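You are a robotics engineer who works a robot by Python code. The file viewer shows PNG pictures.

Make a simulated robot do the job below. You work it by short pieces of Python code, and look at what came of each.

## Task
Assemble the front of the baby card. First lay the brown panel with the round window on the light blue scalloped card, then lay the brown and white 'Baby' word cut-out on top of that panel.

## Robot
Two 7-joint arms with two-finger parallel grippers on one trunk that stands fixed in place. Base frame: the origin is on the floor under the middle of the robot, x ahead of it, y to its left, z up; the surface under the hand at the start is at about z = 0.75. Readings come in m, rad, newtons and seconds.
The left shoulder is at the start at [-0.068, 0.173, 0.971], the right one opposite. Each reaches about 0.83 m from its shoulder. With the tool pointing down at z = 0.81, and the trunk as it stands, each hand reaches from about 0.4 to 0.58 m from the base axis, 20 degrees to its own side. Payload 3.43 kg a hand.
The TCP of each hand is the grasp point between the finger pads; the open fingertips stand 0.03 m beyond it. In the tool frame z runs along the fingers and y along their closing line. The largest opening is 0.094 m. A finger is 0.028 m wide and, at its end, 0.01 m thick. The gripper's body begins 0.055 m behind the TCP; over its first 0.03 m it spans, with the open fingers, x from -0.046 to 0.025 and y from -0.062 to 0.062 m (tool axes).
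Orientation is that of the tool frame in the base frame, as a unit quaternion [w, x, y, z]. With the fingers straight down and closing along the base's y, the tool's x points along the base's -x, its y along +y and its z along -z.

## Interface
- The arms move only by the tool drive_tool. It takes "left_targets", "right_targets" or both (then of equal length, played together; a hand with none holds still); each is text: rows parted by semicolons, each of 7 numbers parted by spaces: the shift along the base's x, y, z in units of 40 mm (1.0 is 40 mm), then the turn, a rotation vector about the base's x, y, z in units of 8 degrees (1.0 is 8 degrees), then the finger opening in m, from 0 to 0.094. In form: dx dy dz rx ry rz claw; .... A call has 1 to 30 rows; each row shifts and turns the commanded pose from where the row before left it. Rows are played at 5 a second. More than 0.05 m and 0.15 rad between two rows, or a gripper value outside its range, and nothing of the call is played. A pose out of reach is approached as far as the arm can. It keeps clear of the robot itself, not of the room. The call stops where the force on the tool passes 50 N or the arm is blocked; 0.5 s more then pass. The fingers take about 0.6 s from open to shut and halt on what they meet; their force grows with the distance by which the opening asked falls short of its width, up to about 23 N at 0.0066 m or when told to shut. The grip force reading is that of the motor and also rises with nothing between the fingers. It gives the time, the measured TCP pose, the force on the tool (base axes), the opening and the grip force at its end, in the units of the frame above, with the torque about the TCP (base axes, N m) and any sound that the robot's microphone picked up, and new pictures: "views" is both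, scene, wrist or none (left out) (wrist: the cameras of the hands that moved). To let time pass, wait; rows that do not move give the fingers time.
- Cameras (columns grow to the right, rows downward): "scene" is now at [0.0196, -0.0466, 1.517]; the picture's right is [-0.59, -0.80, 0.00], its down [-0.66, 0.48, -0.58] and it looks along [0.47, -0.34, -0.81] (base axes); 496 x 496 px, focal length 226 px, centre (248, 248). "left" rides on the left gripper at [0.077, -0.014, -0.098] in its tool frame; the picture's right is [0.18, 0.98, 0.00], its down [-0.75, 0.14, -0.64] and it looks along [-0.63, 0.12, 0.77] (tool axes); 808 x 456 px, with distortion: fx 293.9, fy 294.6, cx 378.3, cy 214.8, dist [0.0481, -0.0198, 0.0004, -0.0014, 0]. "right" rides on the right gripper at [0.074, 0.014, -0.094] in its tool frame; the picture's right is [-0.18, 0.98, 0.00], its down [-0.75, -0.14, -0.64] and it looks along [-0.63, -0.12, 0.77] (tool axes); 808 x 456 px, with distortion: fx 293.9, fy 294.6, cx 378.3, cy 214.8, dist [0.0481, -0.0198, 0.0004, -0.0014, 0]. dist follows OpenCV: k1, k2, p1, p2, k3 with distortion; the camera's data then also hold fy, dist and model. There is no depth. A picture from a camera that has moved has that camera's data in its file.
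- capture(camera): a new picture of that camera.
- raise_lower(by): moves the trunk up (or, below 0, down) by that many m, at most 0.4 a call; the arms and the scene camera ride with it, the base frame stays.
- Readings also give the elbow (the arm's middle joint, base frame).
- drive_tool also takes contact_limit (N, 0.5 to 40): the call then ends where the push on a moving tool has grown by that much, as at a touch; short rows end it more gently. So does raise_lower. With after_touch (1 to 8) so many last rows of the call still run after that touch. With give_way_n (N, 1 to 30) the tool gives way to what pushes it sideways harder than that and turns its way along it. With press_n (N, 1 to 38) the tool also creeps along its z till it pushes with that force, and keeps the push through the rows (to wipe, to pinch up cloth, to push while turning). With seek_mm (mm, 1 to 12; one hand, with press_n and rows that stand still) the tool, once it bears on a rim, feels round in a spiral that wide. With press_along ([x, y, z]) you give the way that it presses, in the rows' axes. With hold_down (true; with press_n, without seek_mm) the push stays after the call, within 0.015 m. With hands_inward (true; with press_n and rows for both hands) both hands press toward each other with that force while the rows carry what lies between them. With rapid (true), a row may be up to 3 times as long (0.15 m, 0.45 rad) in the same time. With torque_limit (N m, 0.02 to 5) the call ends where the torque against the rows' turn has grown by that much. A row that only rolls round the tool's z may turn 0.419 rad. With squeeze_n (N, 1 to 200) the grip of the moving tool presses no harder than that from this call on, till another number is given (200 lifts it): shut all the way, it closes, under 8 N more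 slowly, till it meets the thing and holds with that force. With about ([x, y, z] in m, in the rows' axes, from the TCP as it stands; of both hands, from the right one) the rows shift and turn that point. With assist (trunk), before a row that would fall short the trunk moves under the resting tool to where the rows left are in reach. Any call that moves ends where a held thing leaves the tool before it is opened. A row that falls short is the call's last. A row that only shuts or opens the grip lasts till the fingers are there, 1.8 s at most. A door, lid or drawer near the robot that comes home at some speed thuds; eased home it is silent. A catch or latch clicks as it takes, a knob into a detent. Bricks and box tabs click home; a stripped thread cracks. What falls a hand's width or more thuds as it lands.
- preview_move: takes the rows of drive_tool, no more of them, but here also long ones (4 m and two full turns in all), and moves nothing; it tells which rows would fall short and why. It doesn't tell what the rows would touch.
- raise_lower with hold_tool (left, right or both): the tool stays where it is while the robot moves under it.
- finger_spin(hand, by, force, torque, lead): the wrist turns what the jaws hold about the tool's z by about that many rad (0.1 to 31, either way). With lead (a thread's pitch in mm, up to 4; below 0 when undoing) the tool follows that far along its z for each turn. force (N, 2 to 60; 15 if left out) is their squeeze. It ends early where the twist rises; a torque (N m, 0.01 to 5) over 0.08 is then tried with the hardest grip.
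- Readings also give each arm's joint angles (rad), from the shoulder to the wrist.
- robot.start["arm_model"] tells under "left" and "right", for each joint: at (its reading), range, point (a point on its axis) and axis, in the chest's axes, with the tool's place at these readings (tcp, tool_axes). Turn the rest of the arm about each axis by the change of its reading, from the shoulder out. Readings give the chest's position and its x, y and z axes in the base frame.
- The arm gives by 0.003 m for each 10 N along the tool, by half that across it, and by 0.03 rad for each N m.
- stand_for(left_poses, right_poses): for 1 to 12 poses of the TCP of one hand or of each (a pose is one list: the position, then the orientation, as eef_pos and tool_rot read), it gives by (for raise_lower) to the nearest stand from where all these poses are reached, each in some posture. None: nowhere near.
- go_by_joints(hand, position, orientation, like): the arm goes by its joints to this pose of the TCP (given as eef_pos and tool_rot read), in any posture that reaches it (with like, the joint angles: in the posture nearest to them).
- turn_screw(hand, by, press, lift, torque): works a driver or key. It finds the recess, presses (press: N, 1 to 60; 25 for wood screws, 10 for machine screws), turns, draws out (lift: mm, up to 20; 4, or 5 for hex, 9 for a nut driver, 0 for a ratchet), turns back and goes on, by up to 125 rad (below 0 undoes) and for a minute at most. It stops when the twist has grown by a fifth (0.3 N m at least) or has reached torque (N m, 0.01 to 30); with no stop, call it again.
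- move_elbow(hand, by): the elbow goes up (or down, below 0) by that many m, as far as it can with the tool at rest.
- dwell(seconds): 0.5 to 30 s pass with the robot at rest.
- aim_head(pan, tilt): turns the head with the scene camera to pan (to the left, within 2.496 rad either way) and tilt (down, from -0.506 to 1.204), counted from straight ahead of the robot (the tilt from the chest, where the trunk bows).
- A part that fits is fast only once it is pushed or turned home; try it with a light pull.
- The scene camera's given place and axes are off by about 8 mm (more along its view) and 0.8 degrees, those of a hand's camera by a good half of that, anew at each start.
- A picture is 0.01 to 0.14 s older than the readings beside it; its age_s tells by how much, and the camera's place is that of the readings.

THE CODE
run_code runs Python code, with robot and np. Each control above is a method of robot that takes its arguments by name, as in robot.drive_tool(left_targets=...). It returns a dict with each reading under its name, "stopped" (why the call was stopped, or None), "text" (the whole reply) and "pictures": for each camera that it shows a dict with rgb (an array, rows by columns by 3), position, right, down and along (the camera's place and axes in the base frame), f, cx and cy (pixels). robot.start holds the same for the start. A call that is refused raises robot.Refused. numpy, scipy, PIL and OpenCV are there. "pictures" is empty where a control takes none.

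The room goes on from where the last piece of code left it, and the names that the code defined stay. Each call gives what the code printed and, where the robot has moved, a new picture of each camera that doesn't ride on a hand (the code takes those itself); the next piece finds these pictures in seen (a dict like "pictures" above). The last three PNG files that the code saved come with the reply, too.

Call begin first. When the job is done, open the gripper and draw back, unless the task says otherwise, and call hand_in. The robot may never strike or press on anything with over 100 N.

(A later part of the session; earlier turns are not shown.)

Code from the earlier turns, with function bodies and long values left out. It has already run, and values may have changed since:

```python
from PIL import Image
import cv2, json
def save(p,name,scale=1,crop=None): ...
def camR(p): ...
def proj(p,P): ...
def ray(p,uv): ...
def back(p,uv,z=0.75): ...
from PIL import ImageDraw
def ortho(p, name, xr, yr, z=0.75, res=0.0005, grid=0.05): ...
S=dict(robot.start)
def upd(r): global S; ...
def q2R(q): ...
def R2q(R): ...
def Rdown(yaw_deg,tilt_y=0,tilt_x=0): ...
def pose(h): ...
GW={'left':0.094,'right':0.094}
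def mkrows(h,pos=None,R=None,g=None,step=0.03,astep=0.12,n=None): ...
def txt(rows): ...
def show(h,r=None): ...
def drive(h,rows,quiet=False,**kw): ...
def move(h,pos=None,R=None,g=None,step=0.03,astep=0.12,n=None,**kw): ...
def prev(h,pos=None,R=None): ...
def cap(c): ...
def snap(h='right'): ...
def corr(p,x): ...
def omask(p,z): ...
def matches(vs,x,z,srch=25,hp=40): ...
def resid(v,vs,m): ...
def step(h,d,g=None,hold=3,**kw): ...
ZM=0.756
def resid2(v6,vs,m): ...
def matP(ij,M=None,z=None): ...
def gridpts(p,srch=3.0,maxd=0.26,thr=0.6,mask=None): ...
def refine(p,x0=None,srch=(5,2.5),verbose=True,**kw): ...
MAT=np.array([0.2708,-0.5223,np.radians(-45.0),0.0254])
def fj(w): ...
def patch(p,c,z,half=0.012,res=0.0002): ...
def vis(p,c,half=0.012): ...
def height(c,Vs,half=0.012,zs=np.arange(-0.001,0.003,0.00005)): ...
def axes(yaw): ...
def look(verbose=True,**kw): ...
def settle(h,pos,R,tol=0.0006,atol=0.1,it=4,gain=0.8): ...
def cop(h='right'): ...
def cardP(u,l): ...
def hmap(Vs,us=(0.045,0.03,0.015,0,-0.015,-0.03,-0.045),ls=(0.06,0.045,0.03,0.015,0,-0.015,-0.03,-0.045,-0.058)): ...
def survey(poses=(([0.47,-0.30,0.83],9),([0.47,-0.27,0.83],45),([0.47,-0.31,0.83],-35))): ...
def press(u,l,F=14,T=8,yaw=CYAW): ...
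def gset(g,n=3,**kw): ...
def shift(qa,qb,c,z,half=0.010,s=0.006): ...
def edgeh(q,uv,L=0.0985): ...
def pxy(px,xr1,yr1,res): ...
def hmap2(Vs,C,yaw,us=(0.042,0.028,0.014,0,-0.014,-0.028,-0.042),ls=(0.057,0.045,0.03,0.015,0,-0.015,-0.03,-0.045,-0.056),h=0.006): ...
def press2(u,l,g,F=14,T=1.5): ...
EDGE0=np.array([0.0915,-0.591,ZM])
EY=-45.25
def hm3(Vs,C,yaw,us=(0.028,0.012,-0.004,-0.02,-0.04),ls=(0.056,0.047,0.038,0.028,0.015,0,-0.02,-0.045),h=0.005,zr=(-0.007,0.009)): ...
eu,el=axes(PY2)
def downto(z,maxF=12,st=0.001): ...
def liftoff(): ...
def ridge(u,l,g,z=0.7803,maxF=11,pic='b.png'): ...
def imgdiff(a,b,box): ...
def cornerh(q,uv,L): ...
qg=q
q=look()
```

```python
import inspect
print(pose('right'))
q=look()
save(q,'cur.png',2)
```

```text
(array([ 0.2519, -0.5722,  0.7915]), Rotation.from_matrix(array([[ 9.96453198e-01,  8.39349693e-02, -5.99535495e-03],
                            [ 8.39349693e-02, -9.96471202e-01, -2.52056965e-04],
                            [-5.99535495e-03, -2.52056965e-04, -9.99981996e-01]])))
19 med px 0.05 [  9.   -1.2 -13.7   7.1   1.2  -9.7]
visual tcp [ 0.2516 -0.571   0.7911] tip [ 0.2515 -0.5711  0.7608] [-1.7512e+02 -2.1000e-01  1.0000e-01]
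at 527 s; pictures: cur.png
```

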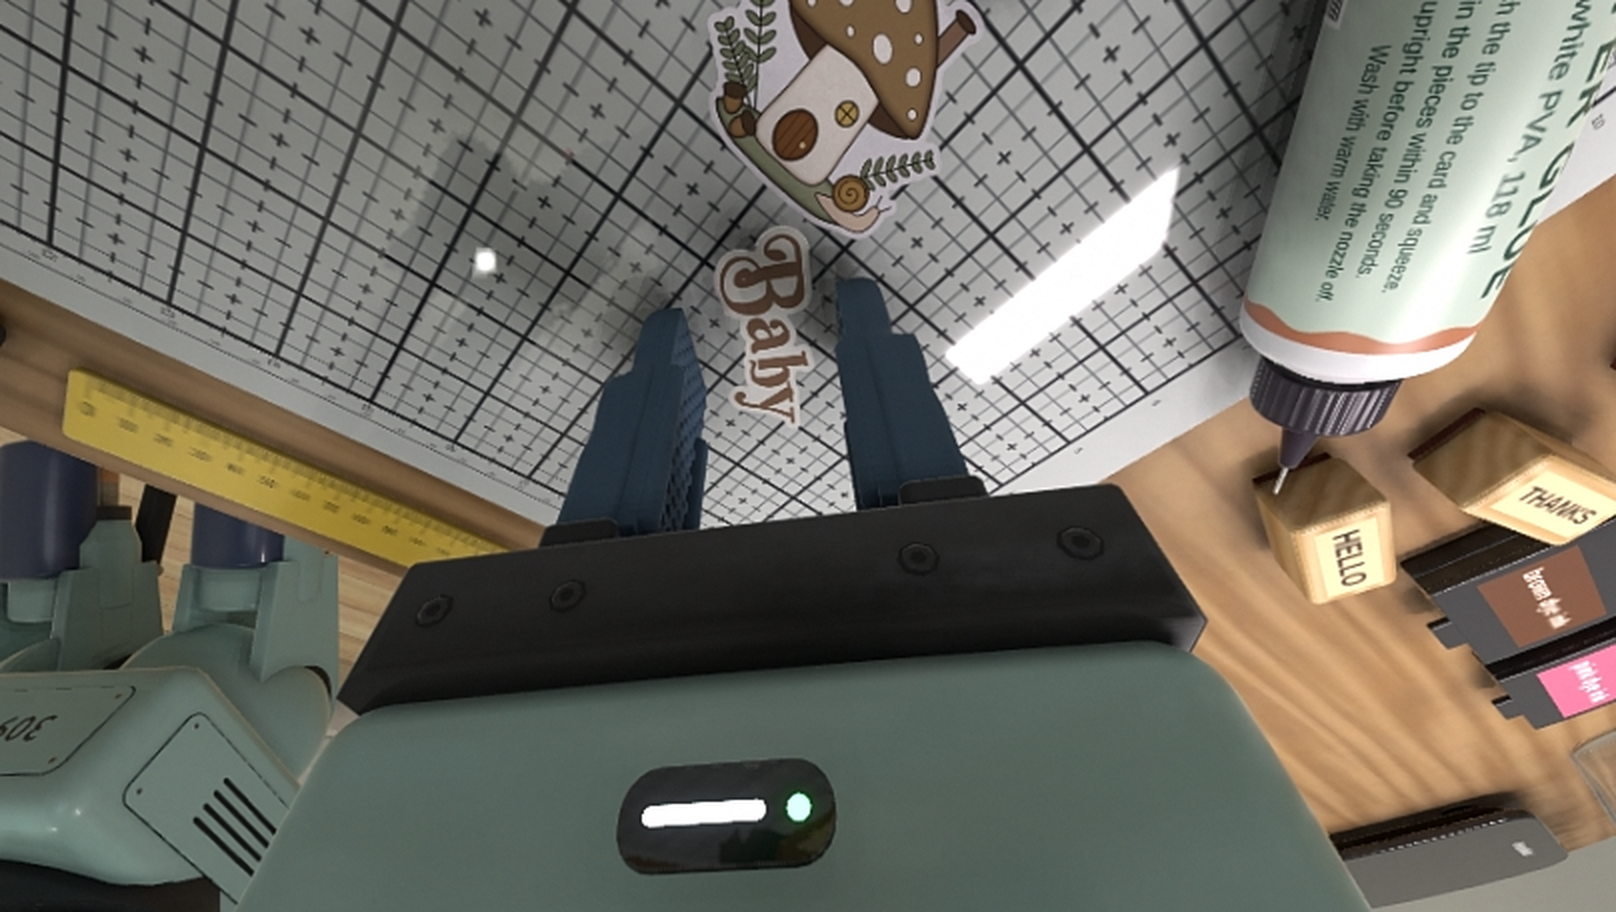

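```python
q0=q
ortho(q0,'o0.png',(0.20,0.31),(-0.61,-0.53),z=ZM+0.001,res=0.000125,grid=0.01)
move('right',[0.25,-0.572,0.815],Rdown(-175),g=0.038,step=0.01)
step('right',[0,0,0],g=0.08,hold=2,quiet=True)
WW=[look(False)]
for pos,y in (([0.25,-0.560,0.815],-140),([0.25,-0.560,0.815],-100)):
    print(prev('right',pos,Rdown(y)))
```

```text
right t 527.7 pos [ 0.2486 -0.5722  0.8162] ypr [-175.2   -0.3   -0. ] F [-0.2, 0.5, -1.0] T [-0.03, 0.0, 0.03] w 0.0382 gf 0.0 stopped None
every row is in reach
{'stopped': None, 'text': 'every row is in reach', 'every row is in reach': '', 'pictures': {}}
every row is in reach
{'stopped': None, 'text': 'every row is in reach', 'every row is in reach': '', 'pictures': {}}
at 529 s; pictures: scene, o0.png
```

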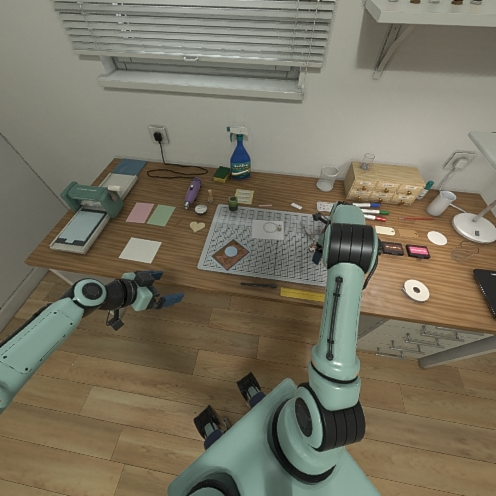

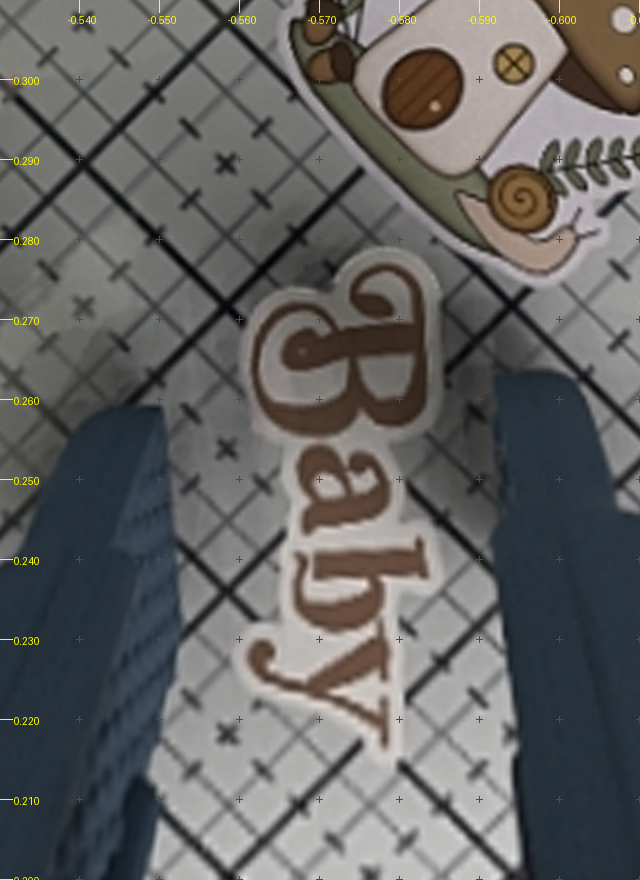

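```python
for pos,y in (([0.25,-0.555,0.815],-140),([0.25,-0.555,0.815],-100)):
    move('right',pos,Rdown(y),g=0.08,quiet=True); step('right',[0,0,0],hold=1,quiet=True); WW.append(look(False))
ims=[ortho(p,None,(0.205,0.29),(-0.595,-0.55),z=ZM+0.001,res=0.000125,grid=0) for p in WW]
Image.fromarray(np.hstack(ims)).save('o1.png')
zs=np.arange(0,0.007,0.0001)
for c in [(0.272,-0.579),(0.266,-0.565),(0.265,-0.573),(0.260,-0.580),(0.260,-0.566),(0.249,-0.573),(0.238,-0.578),(0.237,-0.570),(0.227,-0.565),(0.224,-0.574)]:
    print(c,height(np.array(c),WW,0.004,zs))
```

```text
(0.272, -0.579) (3, np.float64(3.5), np.float32(0.945))
(0.266, -0.565) (3, np.float64(4.2), np.float32(0.609))
(0.265, -0.573) (3, np.float64(1.4), np.float32(0.972))
(0.26, -0.58) (3, np.float64(1.4), np.float32(0.97))
(0.26, -0.566) (3, np.float64(2.6), np.float32(0.627))
(0.249, -0.573) (3, np.float64(0.4), np.float32(0.985))
(0.238, -0.578) (3, np.float64(0.5), np.float32(0.991))
(0.237, -0.57) (3, np.float64(0.7), np.float32(0.984))
(0.227, -0.565) (3, np.float64(1.0), np.float32(0.982))
(0.224, -0.574) (3, np.float64(1.2), np.float32(0.985))
at 533 s; pictures: scene, o1.png
```

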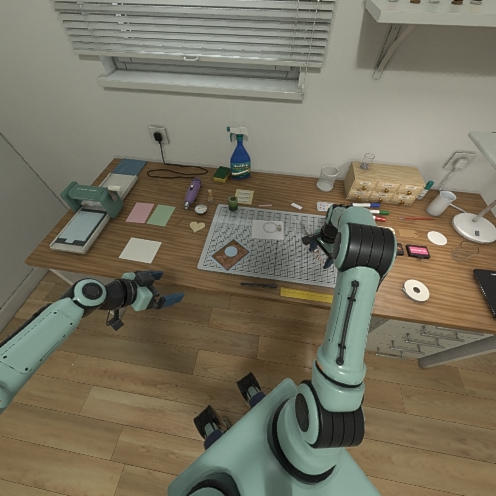

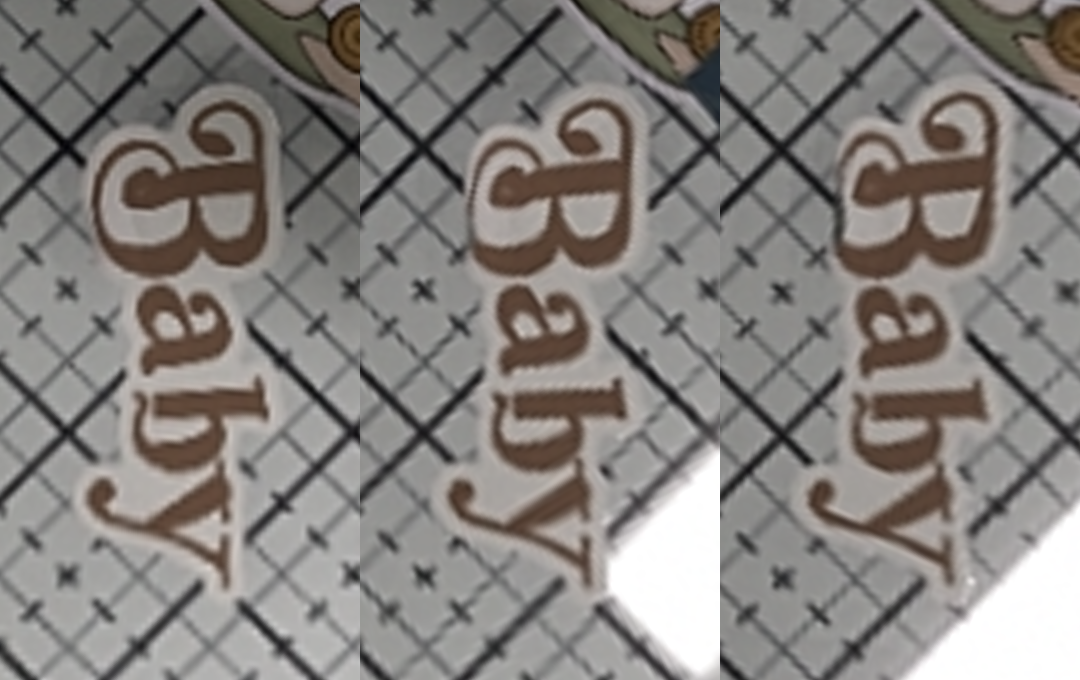

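```python
def hm(Vs,xs,ys,h=0.003,zs=np.arange(-0.0004,0.008,0.0002),th=0.75):
    print('       '+' '.join(f'{y:7.3f}' for y in ys))
    for x in xs:
        row=[]
        for y in ys:
            n,hh,s=height(np.array([x,y]),Vs,h,zs); row.append(f'{hh:7.1f}' if s>th else f'  ({hh:3.1f})')
        print(f'{x:6.3f} '+' '.join(row))
hm(WW,np.arange(0.276,0.214,-0.004),np.arange(-0.561,-0.586,-0.003),h=0.0025)
save(WW[2],'v2.png',4,crop=(280,60,480,220))
save(WW[1],'v1.png',4,crop=(280,60,480,220))
```

```text
-0.561  -0.564  -0.567  -0.570  -0.573  -0.576  -0.579  -0.582  -0.585
 0.276    -0.2    -0.2    -0.4   (0.0)     3.4     3.6     4.0     4.0   (3.2)
 0.272     0.0     5.2     3.6     3.0     2.8     3.0     3.4     3.6     3.4
 0.268   (0.0)   (4.8)     3.2     2.4     2.4     2.0     2.2     2.8     2.4
 0.264   (-0.2)   (4.4)     3.0     1.6     1.4     1.4     1.6     2.2     2.0
 0.260   (-0.2)   (3.0)     2.2     0.8     1.0     1.0     1.2     1.6     1.8
 0.256    -0.4     2.0     1.2     0.4     0.2     0.6     0.8     0.4     0.2
 0.252     0.0     0.2     0.8     0.4     0.4     0.4     0.6     0.0     0.0
 0.248     0.0     0.0     0.6     0.6     0.4     0.4     0.4     0.0     0.0
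 0.244     0.0     0.2     0.6     0.6     0.4     0.4     0.6     0.0     0.0
 0.240     0.0     0.0     0.6     0.6     0.4     0.2     0.4     0.6     0.4
 0.236     0.0     0.2     0.8     0.6     0.4     0.4     0.4     0.6     0.4
 0.232     0.0     0.2     0.8     0.8     1.0     0.8     0.8     0.4    -0.2
 0.228     1.0     1.0     0.8     1.2     1.2     1.0     1.0     0.4    -0.2
 0.224     1.0     1.0     1.0     1.0     1.2     1.2     1.4     0.6    -0.2
 0.220     0.4     0.2     0.2     0.8     1.2     1.4     1.6   (0.4)   (-0.4)
 0.216     0.0     0.0     0.0     0.0     0.4     1.4   (0.8)   (0.8)   (4.4)
at 533 s; pictures: v2.png, v1.png
```

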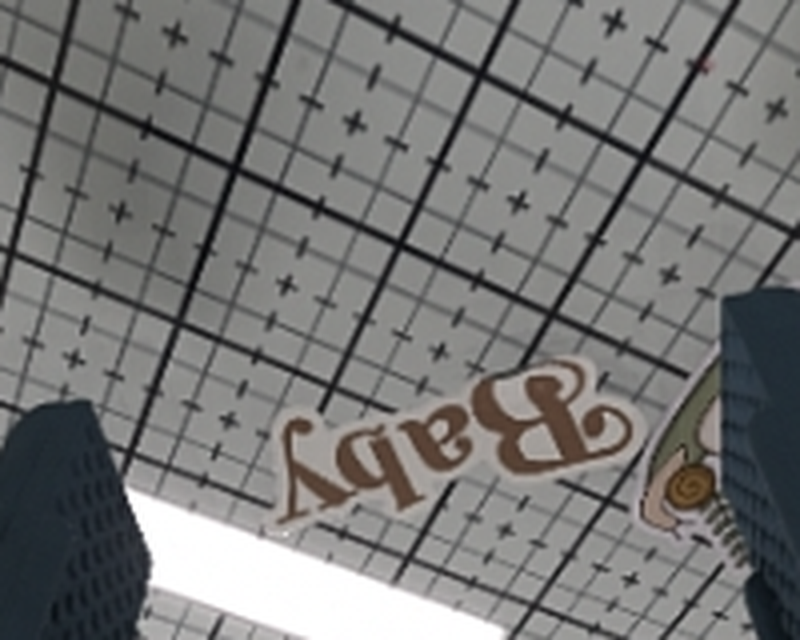

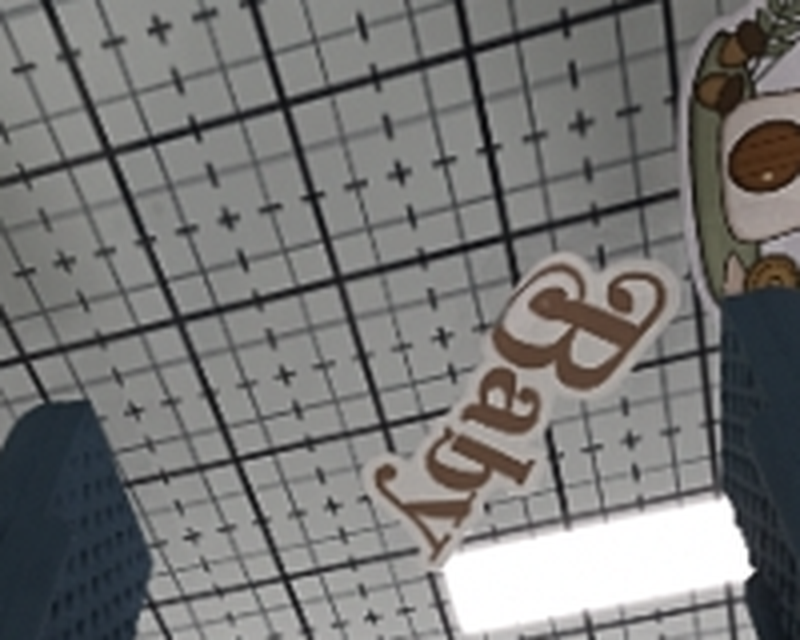

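```python
move('right',[0.243,-0.5725,0.810],Rdown(-180),g=0.004,quiet=True)
settle('right',[0.243,-0.5725,0.795],Rdown(-180))
q=look()
ortho(q,'o0.png',(0.15,0.36),(-0.66,-0.46),z=ZM,res=0.0003,grid=0.02)
```

```text
right t 539.2 pos [ 0.2431 -0.5719  0.7936] ypr [-1.798e+02 -1.000e-01 -5.000e-01] F [-1.1, 0.9, 0.8] T [0.02, 0.02, 0.0] w 0.0049 gf 0.1 stopped None
22 med px 0.07 [  9.8  -2.2 -13.7   8.6   1.  -10.5]
visual tcp [ 0.2436 -0.5696  0.7933] tip [ 0.2436 -0.5693  0.763 ] [-1.7966e+02  1.0000e-02 -4.3000e-01]
at 539 s; pictures: scene, o0.png
```

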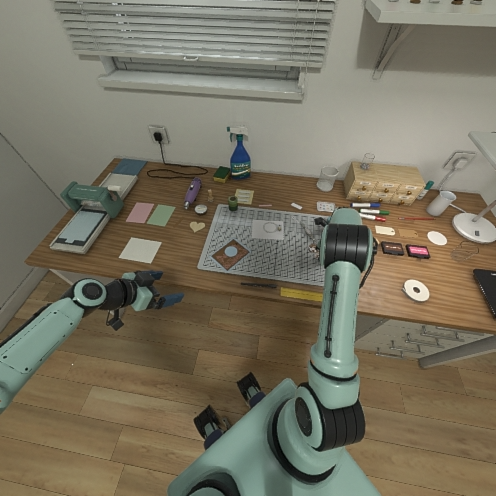

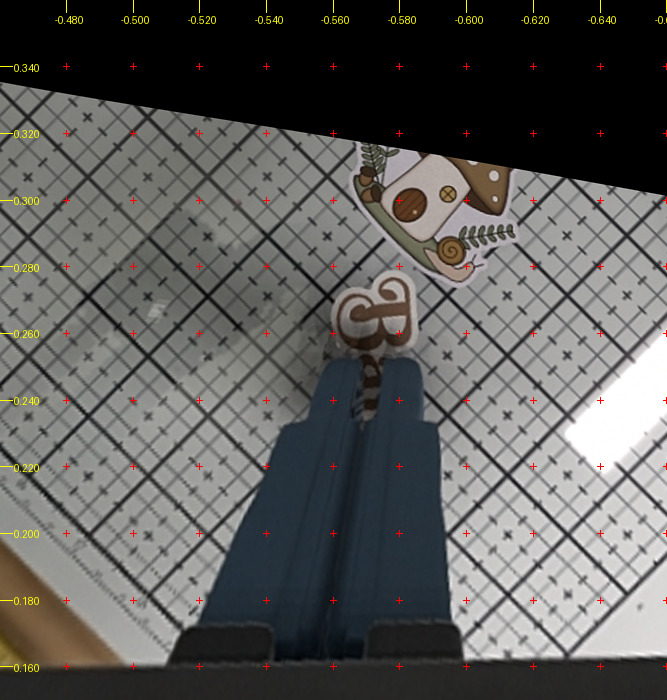

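```python
r=drive('right',[[0,0,-0.05,0,0,0,0.004]]*5,contact_limit=2.0)
step('right',[0,0,0],hold=3)
```

```text
right t 540.9 pos [ 0.2426 -0.5725  0.7882] ypr [-179.8    0.    -0.5] F [-0.4, -0.9, 0.9] T [0.02, -0.02, 0.03] w 0.0049 gf 0.0 stopped stopped in row 5 (right hand): the force on the tool changed by as much as was asked; the commanded pose now lies on the row's line, as far along as the tool got
right t 541.7 pos [ 0.2427 -0.5725  0.7884] ypr [-179.9    0.    -0.5] F [0.1, -0.5, 0.6] T [-0.02, 0.0, -0.02] w 0.0039 gf 0.0 stopped None
at 542 s; pictures: scene
```

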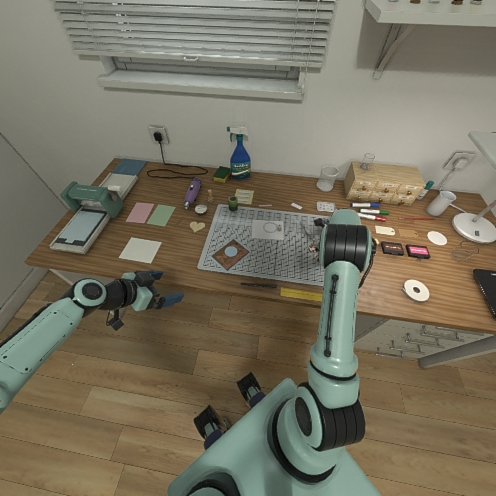

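```python
for i in range(6):
    step('right',[0,0,-0.0005],hold=3)
    if S['right_contact_force'][2]>1.8: break
q1=look()
drive('right',[[0,0.05,0,0,0,0,0.004]]*5+[[0]*6+[0.004]]*3)
q2=look()
ims=[ortho(p,None,(0.22,0.31),(-0.61,-0.53),z=ZM+0.001,res=0.0002,grid=0.01) for p in (q1,q2)]
Image.fromarray(np.hstack(ims)).save('o1.png')
```

```text
right t 542.6 pos [ 0.2427 -0.5725  0.7879] ypr [-179.9    0.    -0.5] F [-0.5, -0.6, 2.1] T [-0.01, -0.04, 0.01] w 0.0039 gf 0.0 stopped None
15 med px 0.06 [  9.7   0.3 -14.2   6.    4.5  -9.2]
visual tcp [ 0.2435 -0.5729  0.7877] tip [ 0.2437 -0.5728  0.7574] [-179.86    0.32   -0.28]
right t 544.3 pos [ 0.2436 -0.562   0.7874] ypr [-179.8    0.    -0.3] F [0.3, 0.1, 0.3] T [0.01, -0.01, 0.01] w 0.0039 gf 0.1 stopped None
22 med px 0.07 [ 10.4  -0.8 -14.6   8.6   2.3  -8.8]
visual tcp [ 0.2449 -0.561   0.7879] tip [ 0.245  -0.5608  0.7576] [-179.77    0.19   -0.32]
at 544 s; pictures: scene, o1.png
```

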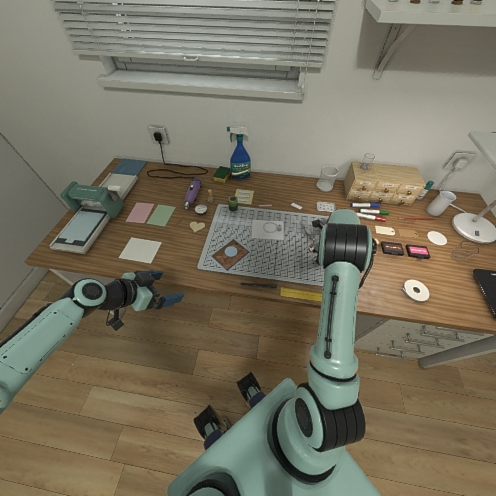

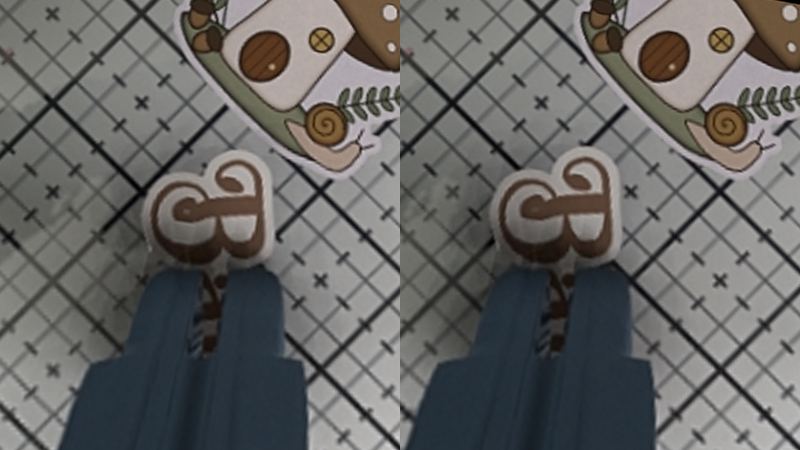

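```python
drive('right',[[0.01,0.0625,-0.001,0,0,0,0.004]]*14+[[0]*6+[0.004]]*3)
q1=look()
step('right',[0,0,0.010])
q2=look()
ims=[ortho(p,None,(0.21,0.32),(-0.58,-0.49),z=ZM+0.001,res=0.0002,grid=0.01) for p in (q1,q2)]
Image.fromarray(np.hstack(ims)).save('o1.png')
```

```text
right t 547.8 pos [ 0.2475 -0.5279  0.7881] ypr [-179.9    0.    -0.3] F [0.0, -0.2, 1.0] T [0.02, 0.02, -0.05] w 0.0039 gf 0.0 stopped None
23 med px 0.07 [  8.8  -0.7 -13.6   7.    1.3  -7.7]
visual tcp [ 0.2471 -0.5271  0.7876] tip [ 0.2472 -0.527   0.7573] [-1.7994e+02  1.4000e-01 -2.2000e-01]
right t 548.7 pos [ 0.2489 -0.5275  0.7963] ypr [-179.9    0.    -0.5] F [0.2, 0.3, 0.2] T [-0.03, 0.02, 0.01] w 0.004 gf 0.0 stopped None
25 med px 0.07 [  9.6  -0.  -13.2   9.    1.1  -9.9]
visual tcp [ 0.2493 -0.5273  0.7955] tip [ 0.2494 -0.527   0.7652] [-1.7982e+02  1.3000e-01 -4.6000e-01]
at 549 s; pictures: scene, o1.png
```

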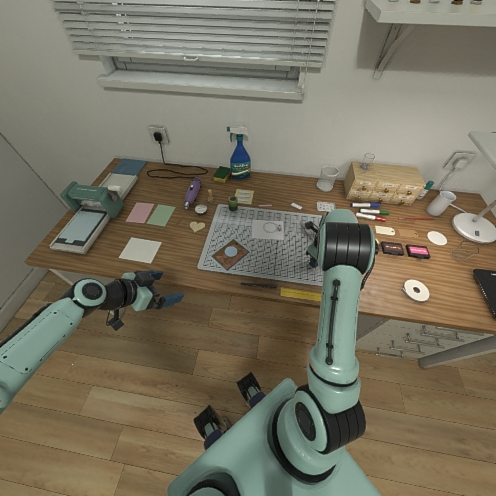

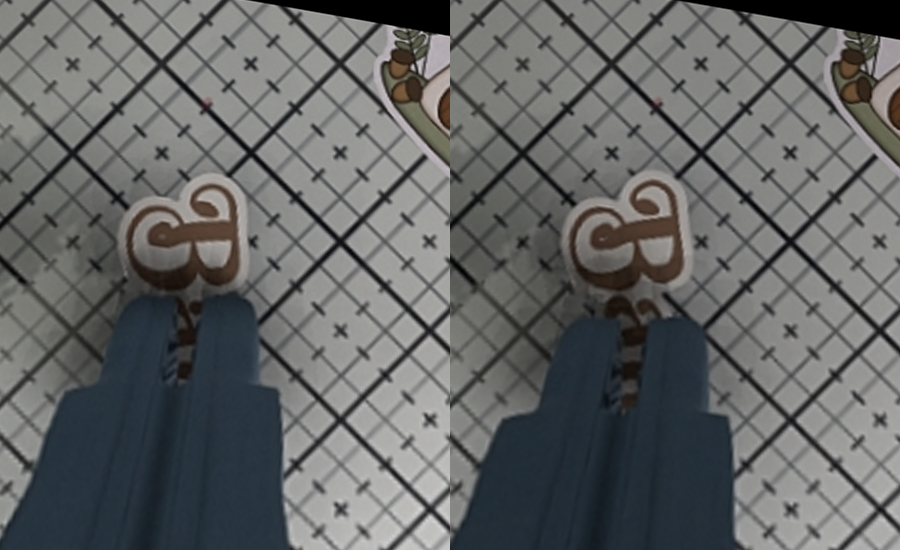

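```python
move('right',[0.273,-0.5255,0.799],Rdown(-180),g=0.005,step=0.01,quiet=True)
settle('right',[0.273,-0.5255,0.796],Rdown(-180))
q1=look()
for i in range(14):
    step('right',[0,0,-0.001],hold=1,quiet=True)
    print(np.round(S['right_eef_pos'],4),S['right_contact_force'])
    if S['right_contact_force'][2]>9: break
step('right',[0,0,0],hold=5)
q2=look()
ims=[ortho(p,None,(0.21,0.32),(-0.58,-0.49),z=ZM+0.001,res=0.0002,grid=0.01) for p in (q1,q2)]
Image.fromarray(np.hstack(ims)).save('o1.png')
```

```text
right t 552.9 pos [ 0.2737 -0.5268  0.7965] ypr [-179.8    0.    -0.5] F [0.1, -0.8, 0.0] T [-0.03, -0.01, 0.0] w 0.004 gf 0.0 stopped None
29 med px 0.08 [  9.5  -0.1 -14.9   7.1   2.2  -9.9]
visual tcp [ 0.2741 -0.5268  0.7973] tip [ 0.2742 -0.5266  0.767 ] [-179.7     0.19   -0.35]
[ 0.2732 -0.5266  0.7956] [0.8, 0.3, -0.6]
[ 0.2742 -0.5275  0.7944] [0.6, 0.0, 0.9]
[ 0.2732 -0.5279  0.7936] [-0.4, -0.3, 0.1]
[ 0.2736 -0.5275  0.792 ] [0.8, -0.2, 1.0]
[ 0.2736 -0.527   0.7914] [0.1, 0.0, 1.2]
[ 0.2736 -0.5269  0.791 ] [0.2, 0.1, 1.4]
[ 0.2718 -0.5257  0.791 ] [0.2, 0.9, 1.8]
[ 0.2734 -0.5275  0.7899] [-0.1, 0.9, 2.2]
[ 0.2737 -0.5272  0.7879] [0.4, 0.6, 2.5]
[ 0.2735 -0.5267  0.7879] [0.2, 0.5, 2.6]
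[ 0.2735 -0.5267  0.7878] [-0.6, 1.2, 2.2]
[ 0.2735 -0.5267  0.7876] [-0.3, 0.3, 5.5]
[ 0.2735 -0.5267  0.7876] [-0.1, 0.4, 7.0]
[ 0.2735 -0.5267  0.7876] [0.0, 1.0, 8.8]
right t 561.7 pos [ 0.2735 -0.5267  0.7876] ypr [-179.9    0.    -0.3] F [-0.3, 1.1, 9.4] T [-0.06, 0.04, 0.0] w 0.004 gf 0.8 stopped None
27 med px 0.08 [  8.6   0.2 -14.    7.6   2.9  -8.5]
visual tcp [ 0.2731 -0.5268  0.7874] tip [ 0.2732 -0.5266  0.7571] [-179.9     0.23   -0.26]
at 562 s; pictures: scene, o1.png
```

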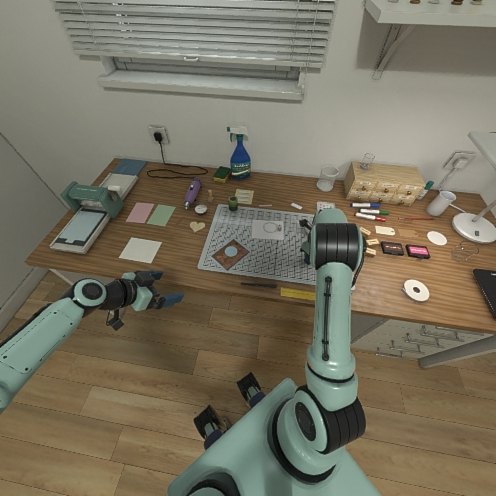

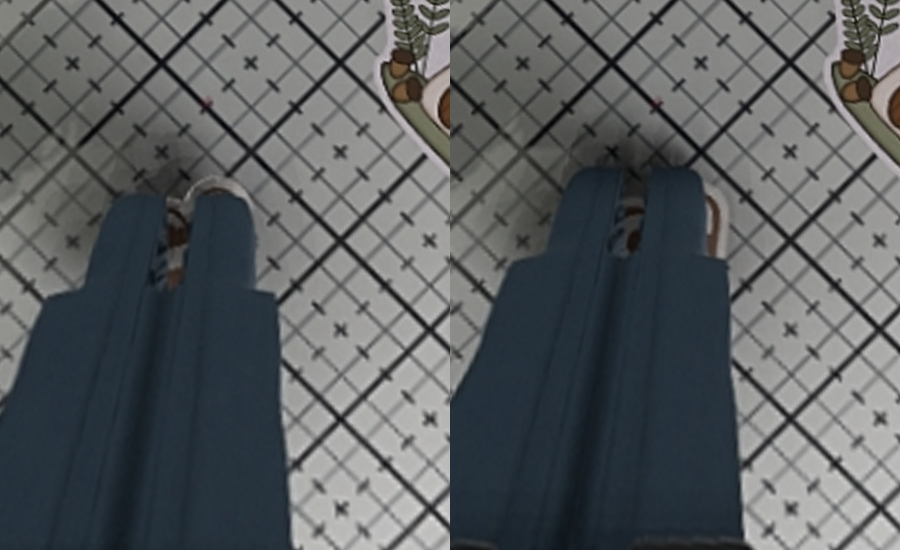

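```python
robot.dwell(seconds=3)
step('right',[0,0,0.012],hold=1)
def wsurvey(c):
    W=[]
    for off,y in (((0,0),-180),((0,0.012),-140),((0,0.015),-100)):
        move('right',[c[0]+off[0],c[1]+off[1],0.815],Rdown(y),g=GW['right'] if S['right_eef_pos'][2]<0.80 else 0.08,quiet=True); step('right',[0,0,0],g=0.08,hold=2,quiet=True); W.append(look(False))
    return W
WW=wsurvey((0.254,-0.532))
ims=[ortho(p,None,(0.21,0.295),(-0.555,-0.51),z=ZM+0.0006,res=0.000125,grid=0.01) for p in WW]
Image.fromarray(np.hstack(ims)).save('o1.png')
hm(WW,np.arange(0.282,0.218,-0.004),np.arange(-0.519,-0.547,-0.003),h=0.0025)
```

```text
right t 565.5 pos [ 0.2727 -0.5274  0.7948] ypr [-1.798e+02  1.000e-01 -5.000e-01] F [-0.4, -1.1, 0.3] T [-0.03, 0.01, -0.05] w 0.0039 gf 0.0 stopped None
        -0.519  -0.522  -0.525  -0.528  -0.531  -0.534  -0.537  -0.540  -0.543  -0.546
 0.282     0.0     0.0    -0.2     0.0     0.0     0.0     3.0     3.0   (2.4)     0.0
 0.278     0.0     4.0     3.2     2.6     2.2     2.4     2.6     2.8     2.8   (2.2)
 0.274   (4.6)     3.8     3.0     2.0     2.0     2.0     2.0     2.2     2.4   (1.6)
 0.270     3.6     3.2     2.2     1.8     1.2     1.2     1.4     1.6     1.8     0.8
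 0.266     3.0     2.6     1.8     1.6     1.0     1.0     0.8     1.4     1.4     0.6
 0.262   (2.0)     1.6     1.2     0.8     0.6     0.6     0.6     1.2     1.2     0.0
 0.258     0.0     0.8     0.6     0.4     0.4     0.4     0.2     0.0     0.0     0.0
 0.254     0.0     0.2     0.6     0.4     0.4     0.4     0.2     0.0     0.0    -0.2
 0.250     0.0     0.2     0.4     0.4     0.4     0.4     0.4     0.0     0.0    -0.2
 0.246     0.0     0.2     0.4     0.4     0.4     0.4     0.6     0.8     0.0    -0.2
 0.242     0.0     0.4     0.4     0.6     0.6     0.6     0.8     0.8     0.2     0.0
 0.238     0.0     0.4     0.6     0.4     0.6     0.8     0.6     0.4     0.0     0.0
 0.234     0.8     0.6     0.6     0.8     1.0     1.2   (0.8)     0.0     0.0     0.0
 0.230     0.8     0.8     0.8     0.8     1.4     1.4   (0.8)    -0.2     0.0     0.0
 0.226     0.6     1.0     1.0     1.4     1.6     1.8     0.4     0.0     0.0     0.0
 0.222     0.0     0.2     0.4     0.8     1.8     1.6     0.4     0.0     0.0     0.0
at 572 s; pictures: scene, o1.png
```

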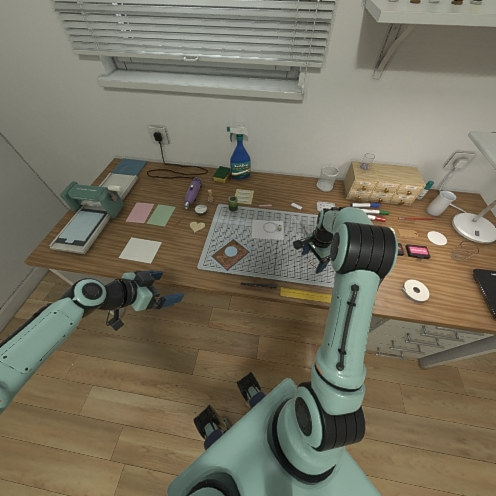

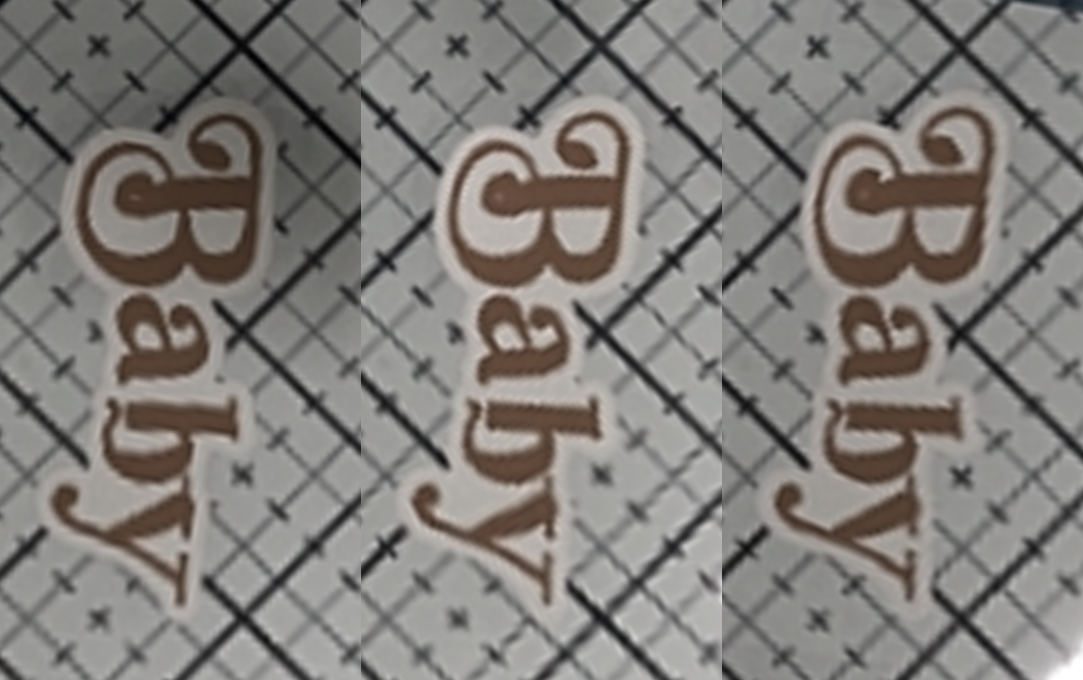

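```python
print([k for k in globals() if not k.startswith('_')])
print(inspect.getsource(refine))
move('right',[0.255,-0.49,0.85],Rdown(-140),g=0.094,quiet=True); step('right',[0,0,0],hold=1,quiet=True)
q=look()
ortho(q,'o0.png',(0.12,0.36),(-0.60,-0.36),z=ZM,res=0.0003,grid=0.02)
save(q,'cur.png',2)
```

```text
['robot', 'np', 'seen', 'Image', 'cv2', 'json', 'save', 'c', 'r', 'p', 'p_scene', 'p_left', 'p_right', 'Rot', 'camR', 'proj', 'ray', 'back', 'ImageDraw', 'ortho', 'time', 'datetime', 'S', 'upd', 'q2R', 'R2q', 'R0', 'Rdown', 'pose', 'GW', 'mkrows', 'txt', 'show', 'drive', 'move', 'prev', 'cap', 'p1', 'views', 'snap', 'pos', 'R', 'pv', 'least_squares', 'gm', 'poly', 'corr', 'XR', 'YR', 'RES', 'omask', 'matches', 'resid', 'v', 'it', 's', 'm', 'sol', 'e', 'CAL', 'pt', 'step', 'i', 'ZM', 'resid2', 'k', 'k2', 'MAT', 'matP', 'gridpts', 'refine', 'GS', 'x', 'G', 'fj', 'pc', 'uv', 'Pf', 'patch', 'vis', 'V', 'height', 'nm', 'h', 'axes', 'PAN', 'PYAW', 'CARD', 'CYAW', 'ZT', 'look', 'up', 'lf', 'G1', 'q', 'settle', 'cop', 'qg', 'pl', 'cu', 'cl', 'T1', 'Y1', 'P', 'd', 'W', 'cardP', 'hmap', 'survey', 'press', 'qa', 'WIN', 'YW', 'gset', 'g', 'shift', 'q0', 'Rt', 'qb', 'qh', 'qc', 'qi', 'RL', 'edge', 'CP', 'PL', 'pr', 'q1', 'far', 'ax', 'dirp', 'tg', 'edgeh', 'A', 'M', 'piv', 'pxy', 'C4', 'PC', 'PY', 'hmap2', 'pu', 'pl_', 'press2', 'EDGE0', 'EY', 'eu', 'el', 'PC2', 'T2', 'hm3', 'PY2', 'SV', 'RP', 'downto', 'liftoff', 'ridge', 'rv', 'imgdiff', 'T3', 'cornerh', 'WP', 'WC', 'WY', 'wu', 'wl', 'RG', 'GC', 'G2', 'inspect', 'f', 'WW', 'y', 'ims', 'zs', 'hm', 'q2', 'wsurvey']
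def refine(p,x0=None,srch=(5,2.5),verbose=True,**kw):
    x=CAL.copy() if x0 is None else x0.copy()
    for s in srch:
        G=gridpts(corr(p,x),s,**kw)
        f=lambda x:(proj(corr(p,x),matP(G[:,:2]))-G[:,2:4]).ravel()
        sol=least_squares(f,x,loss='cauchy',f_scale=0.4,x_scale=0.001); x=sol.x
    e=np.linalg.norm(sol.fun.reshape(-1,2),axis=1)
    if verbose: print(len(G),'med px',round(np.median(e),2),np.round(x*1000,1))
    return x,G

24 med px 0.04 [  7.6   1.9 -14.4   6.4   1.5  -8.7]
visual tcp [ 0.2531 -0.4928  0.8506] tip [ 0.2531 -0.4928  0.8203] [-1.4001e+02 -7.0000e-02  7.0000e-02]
at 574 s; pictures: scene, o0.png, cur.png
```

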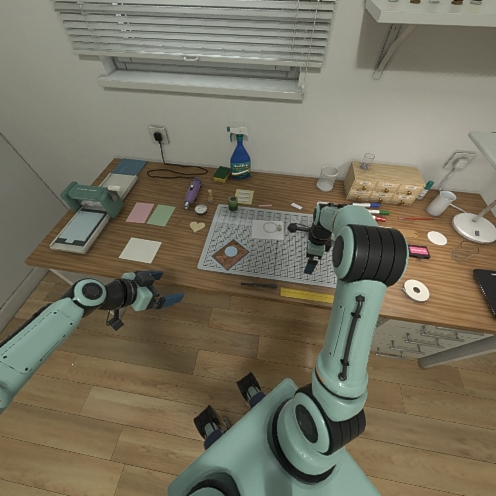

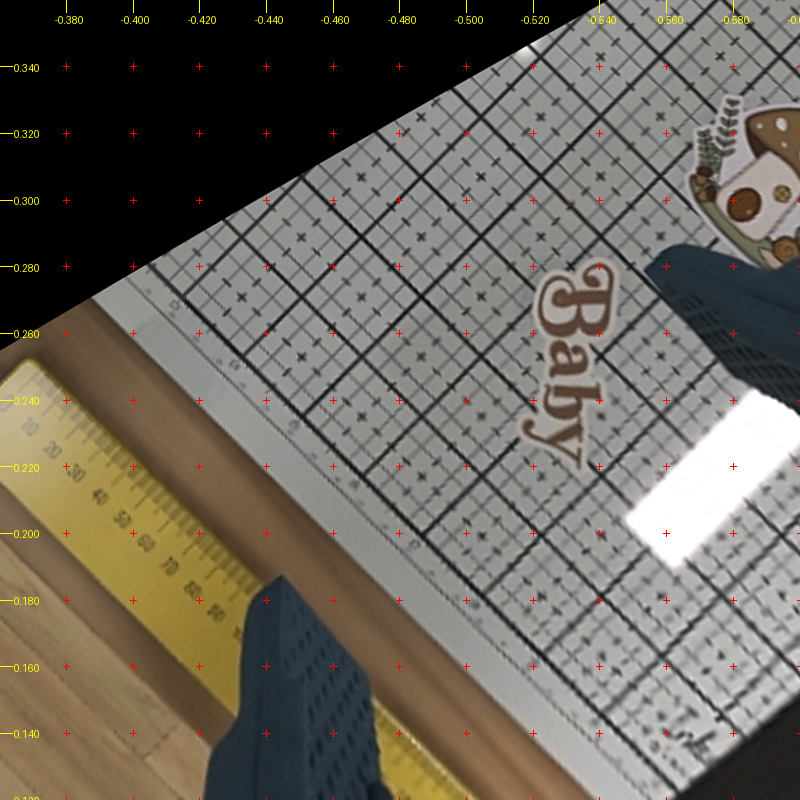

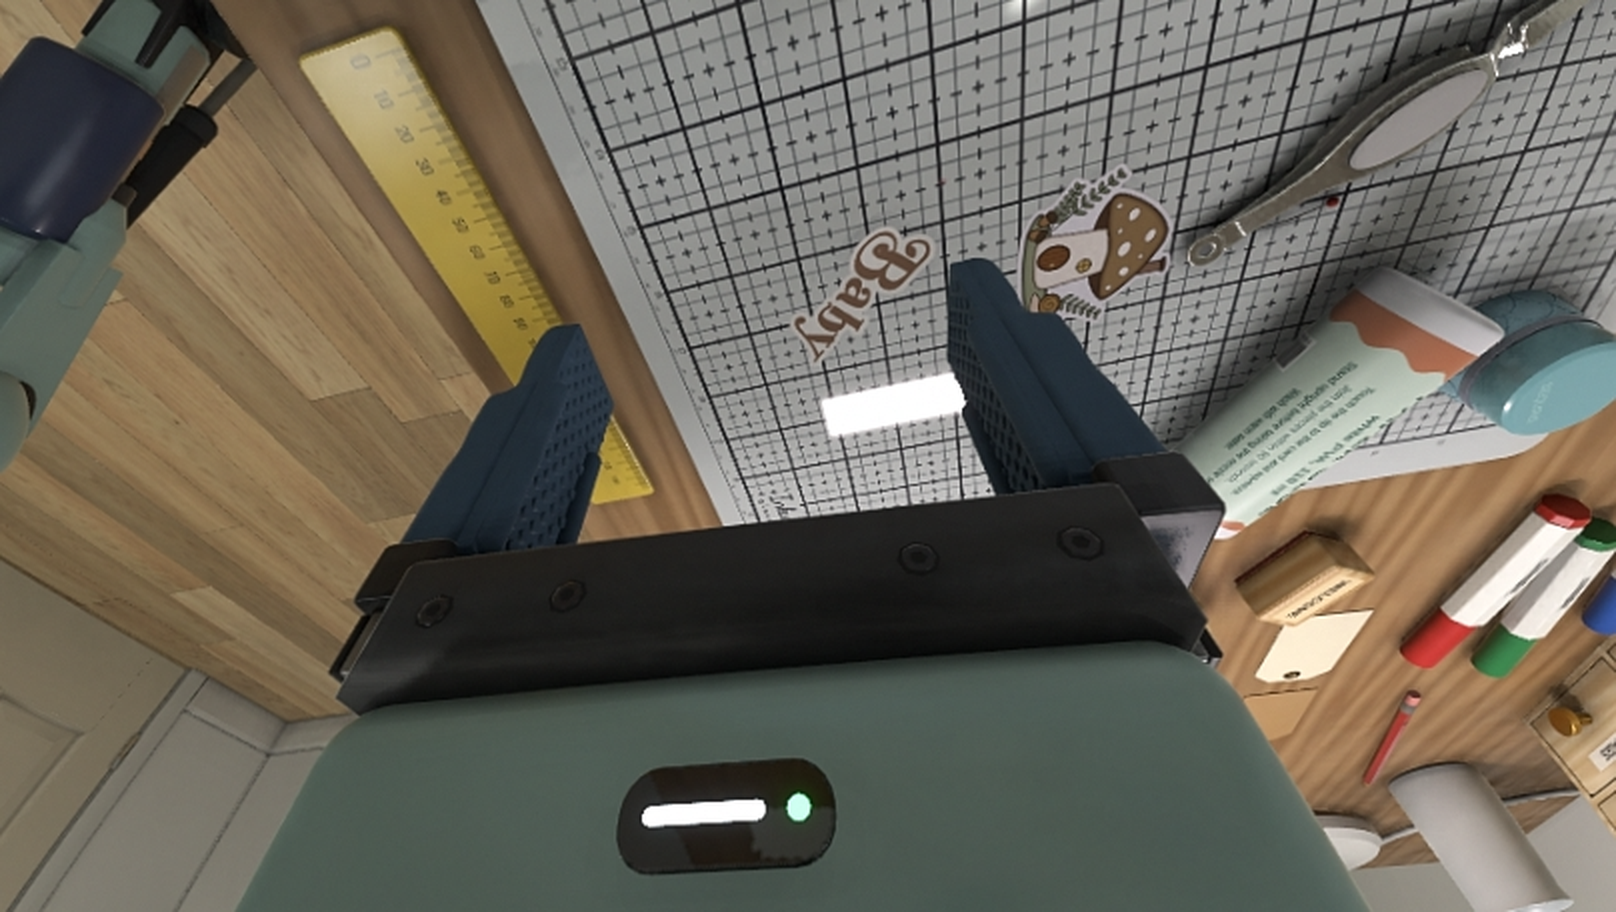

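```python
print(EDGE0,EY,eu,el,MAT)
move('right',[0.247,-0.529,0.81],Rdown(-180),g=0.003,quiet=True)
settle('right',[0.247,-0.529,0.792],Rdown(-180))
r=drive('right',[[0]*6+[0.003]]*3,press_n=2.5); print(r['text'][:400])
q1=look()
n=16
d=(np.array([0.2400,-0.4500])-np.array([0.247,-0.529]))/n/0.04
r=drive('right',[[d[0],d[1],0,0,0,50.8/n/8,0.003]]*n+[[0]*6+[0.003]]*2,press_n=2.5)
q2=look()
step('right',[0,0,0.012],hold=1)
move('right',S['right_eef_pos']+np.array([0,0,0.015]),g=0.06,quiet=True); step('right',[0,0,0],hold=1,quiet=True)
q=look()
ortho(q,'o0.png',(0.19,0.30),(-0.50,-0.39),z=ZM+0.0005,res=0.000125,grid=0.01)
```

```text
[ 0.0915 -0.591   0.756 ] -45.25 [ 0.71691061 -0.6971651   0.        ] [0.6971651  0.71691061 0.        ] [ 0.27120254 -0.52219904 -0.78254167  0.0254    ]
right t 578.9 pos [ 0.2462 -0.5293  0.7922] ypr [-1.8e+02  0.0e+00 -1.0e-01] F [0.4, -0.1, 0.1] T [0.03, 0.0, -0.01] w 0.0029 gf 0.1 stopped None
right t 579.8 pos [ 0.2477 -0.5283  0.79  ] ypr [-1.8e+02  0.0e+00 -1.0e-01] F [0.5, -0.1, 0.0] T [0.02, -0.03, 0.0] w 0.0029 gf 0.0 stopped None
time_s: 579.8
left_eef_pos: [0.4, -0.0211, 0.9313]
left_tool_rot: [0.275, 0.597, 0.717, -0.229]
left_contact_force: [0.0, 0.1, 0.9]
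left_mean force: [-0.14, -0.26, -0.11]
left_torque: [0.0, 0.02, -0.02]
left_gripper_width: 0.0937
left_grasp_force: 0.1
left_joint angles: [0.237, 0.501, 0.689, 1.712, -0.056, 0.654, -1.131]
left_elbow: [0.1509, 0.2867, 1.1824]
right_eef_pos: [0.2477, -0.5283, 0.79]
r
25 med px 0.08 [  8.6  -0.9 -15.3   7.2   2.   -9.3]
visual tcp [ 0.2471 -0.5274  0.7911] tip [ 0.2472 -0.5274  0.7608] [-1.7996e+02  1.8000e-01 -1.0000e-02]
right t 583.8 pos [ 0.2404 -0.45    0.787 ] ypr [-1.292e+02  2.000e-01 -1.000e-01] F [1.2, -1.4, 0.3] T [-0.01, -0.02, -0.02] w 0.0029 gf 0.3 stopped None
15 med px 0.05 [  9.6   0.6 -14.2   5.9   3.5 -11.6]
visual tcp [ 0.2415 -0.4501  0.7869] tip [ 0.2417 -0.45    0.7566] [-129.01    0.42    0.13]
right t 584.4 pos [ 0.2397 -0.4511  0.7977] ypr [-129.4    0.4   -0.2] F [0.0, -0.6, 0.3] T [-0.02, 0.02, 0.0] w 0.0029 gf 0.0 stopped None
22 med px 0.05 [  7.1   1.6 -13.7   8.1   2.1  -9.5]
visual tcp [ 0.239  -0.4533  0.8124] tip [ 0.2391 -0.4531  0.7821] [-129.39    0.54   -0.16]
at 586 s; pictures: scene, o0.png
```

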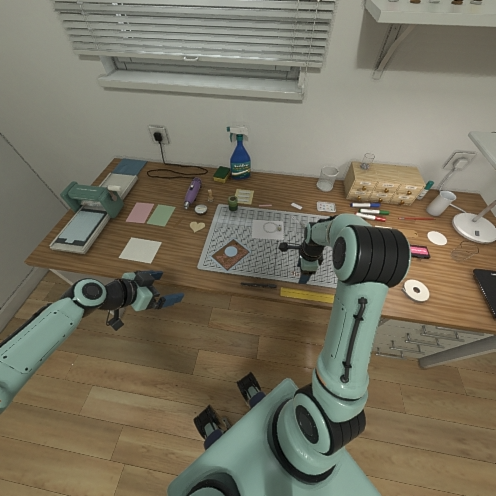

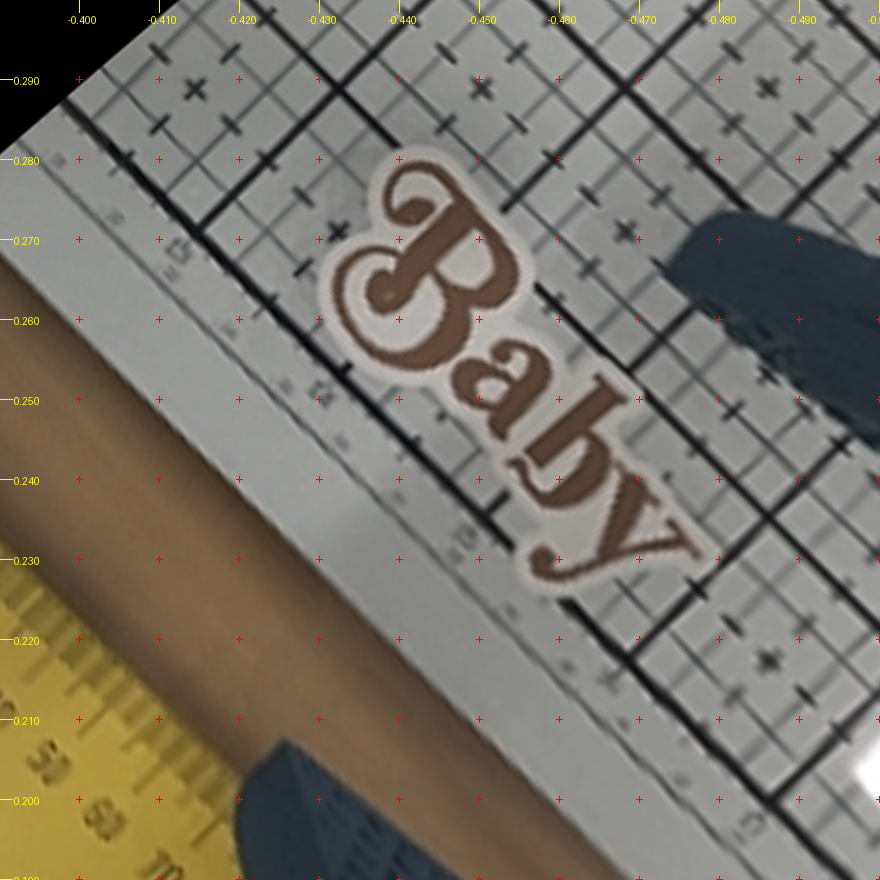

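```python
def rortho(p,C,yaw,ar,br,z=ZM+0.0006,res=0.000125,grid=0.01):
    # image up = direction yaw (a), left = yaw+90 (b)
    ea=np.array([np.cos(np.radians(yaw)),np.sin(np.radians(yaw))]); eb=np.array([-ea[1],ea[0]])
    a=np.arange(ar[1],ar[0],-res); b=np.arange(br[1],br[0],-res)
    A,B=np.meshgrid(a,b,indexing='ij'); P=np.array(C[:2])+A[...,None]*ea+B[...,None]*eb
    uv=proj(p,np.concatenate([P,np.full(A.shape+(1,),z)],-1).reshape(-1,3)).reshape(*A.shape,2).astype(np.float32)
    im=Image.fromarray(cv2.remap(np.asarray(p['rgb']).astype(np.uint8),uv[...,0],uv[...,1],cv2.INTER_CUBIC)); d=ImageDraw.Draw(im)
    if grid:
        for x in np.arange(np.ceil(ar[0]/grid)*grid,ar[1],grid):
            r=(ar[1]-x)/res; d.text((2,r-5),f'{x*1000:.0f}',fill=(255,255,0))
            for y in np.arange(np.ceil(br[0]/grid)*grid,br[1],grid):
                c=(br[1]-y)/res; d.line([(c-3,r),(c+3,r)],fill=(255,0,0)); d.line([(c,r-3),(c,r+3)],fill=(255,0,0))
        for y in np.arange(np.ceil(br[0]/grid)*grid,br[1],grid):
            d.text(((br[1]-y)/res-8,2),f'{y*1000:.0f}',fill=(255,255,0))
    return np.array(im)
E0=np.array([0.2300,-0.4285]); EA=44.9
ea=np.array([np.cos(np.radians(EA)),np.sin(np.radians(EA))]); eb=np.array([-ea[1],ea[0]])
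def EP(a,b,z): return np.array([*(E0+ea*a+eb*b),z])
def toE(P): return np.round([(np.array(P[:2])-E0)@ea*1000,(np.array(P[:2])-E0)@eb*1000],1)
Image.fromarray(rortho(q,E0,EA,(-0.045,0.04),(-0.06,0.03),z=ZM+0.0003)).save('o0.png')
```

```text
at 586 s; pictures: o0.png
```

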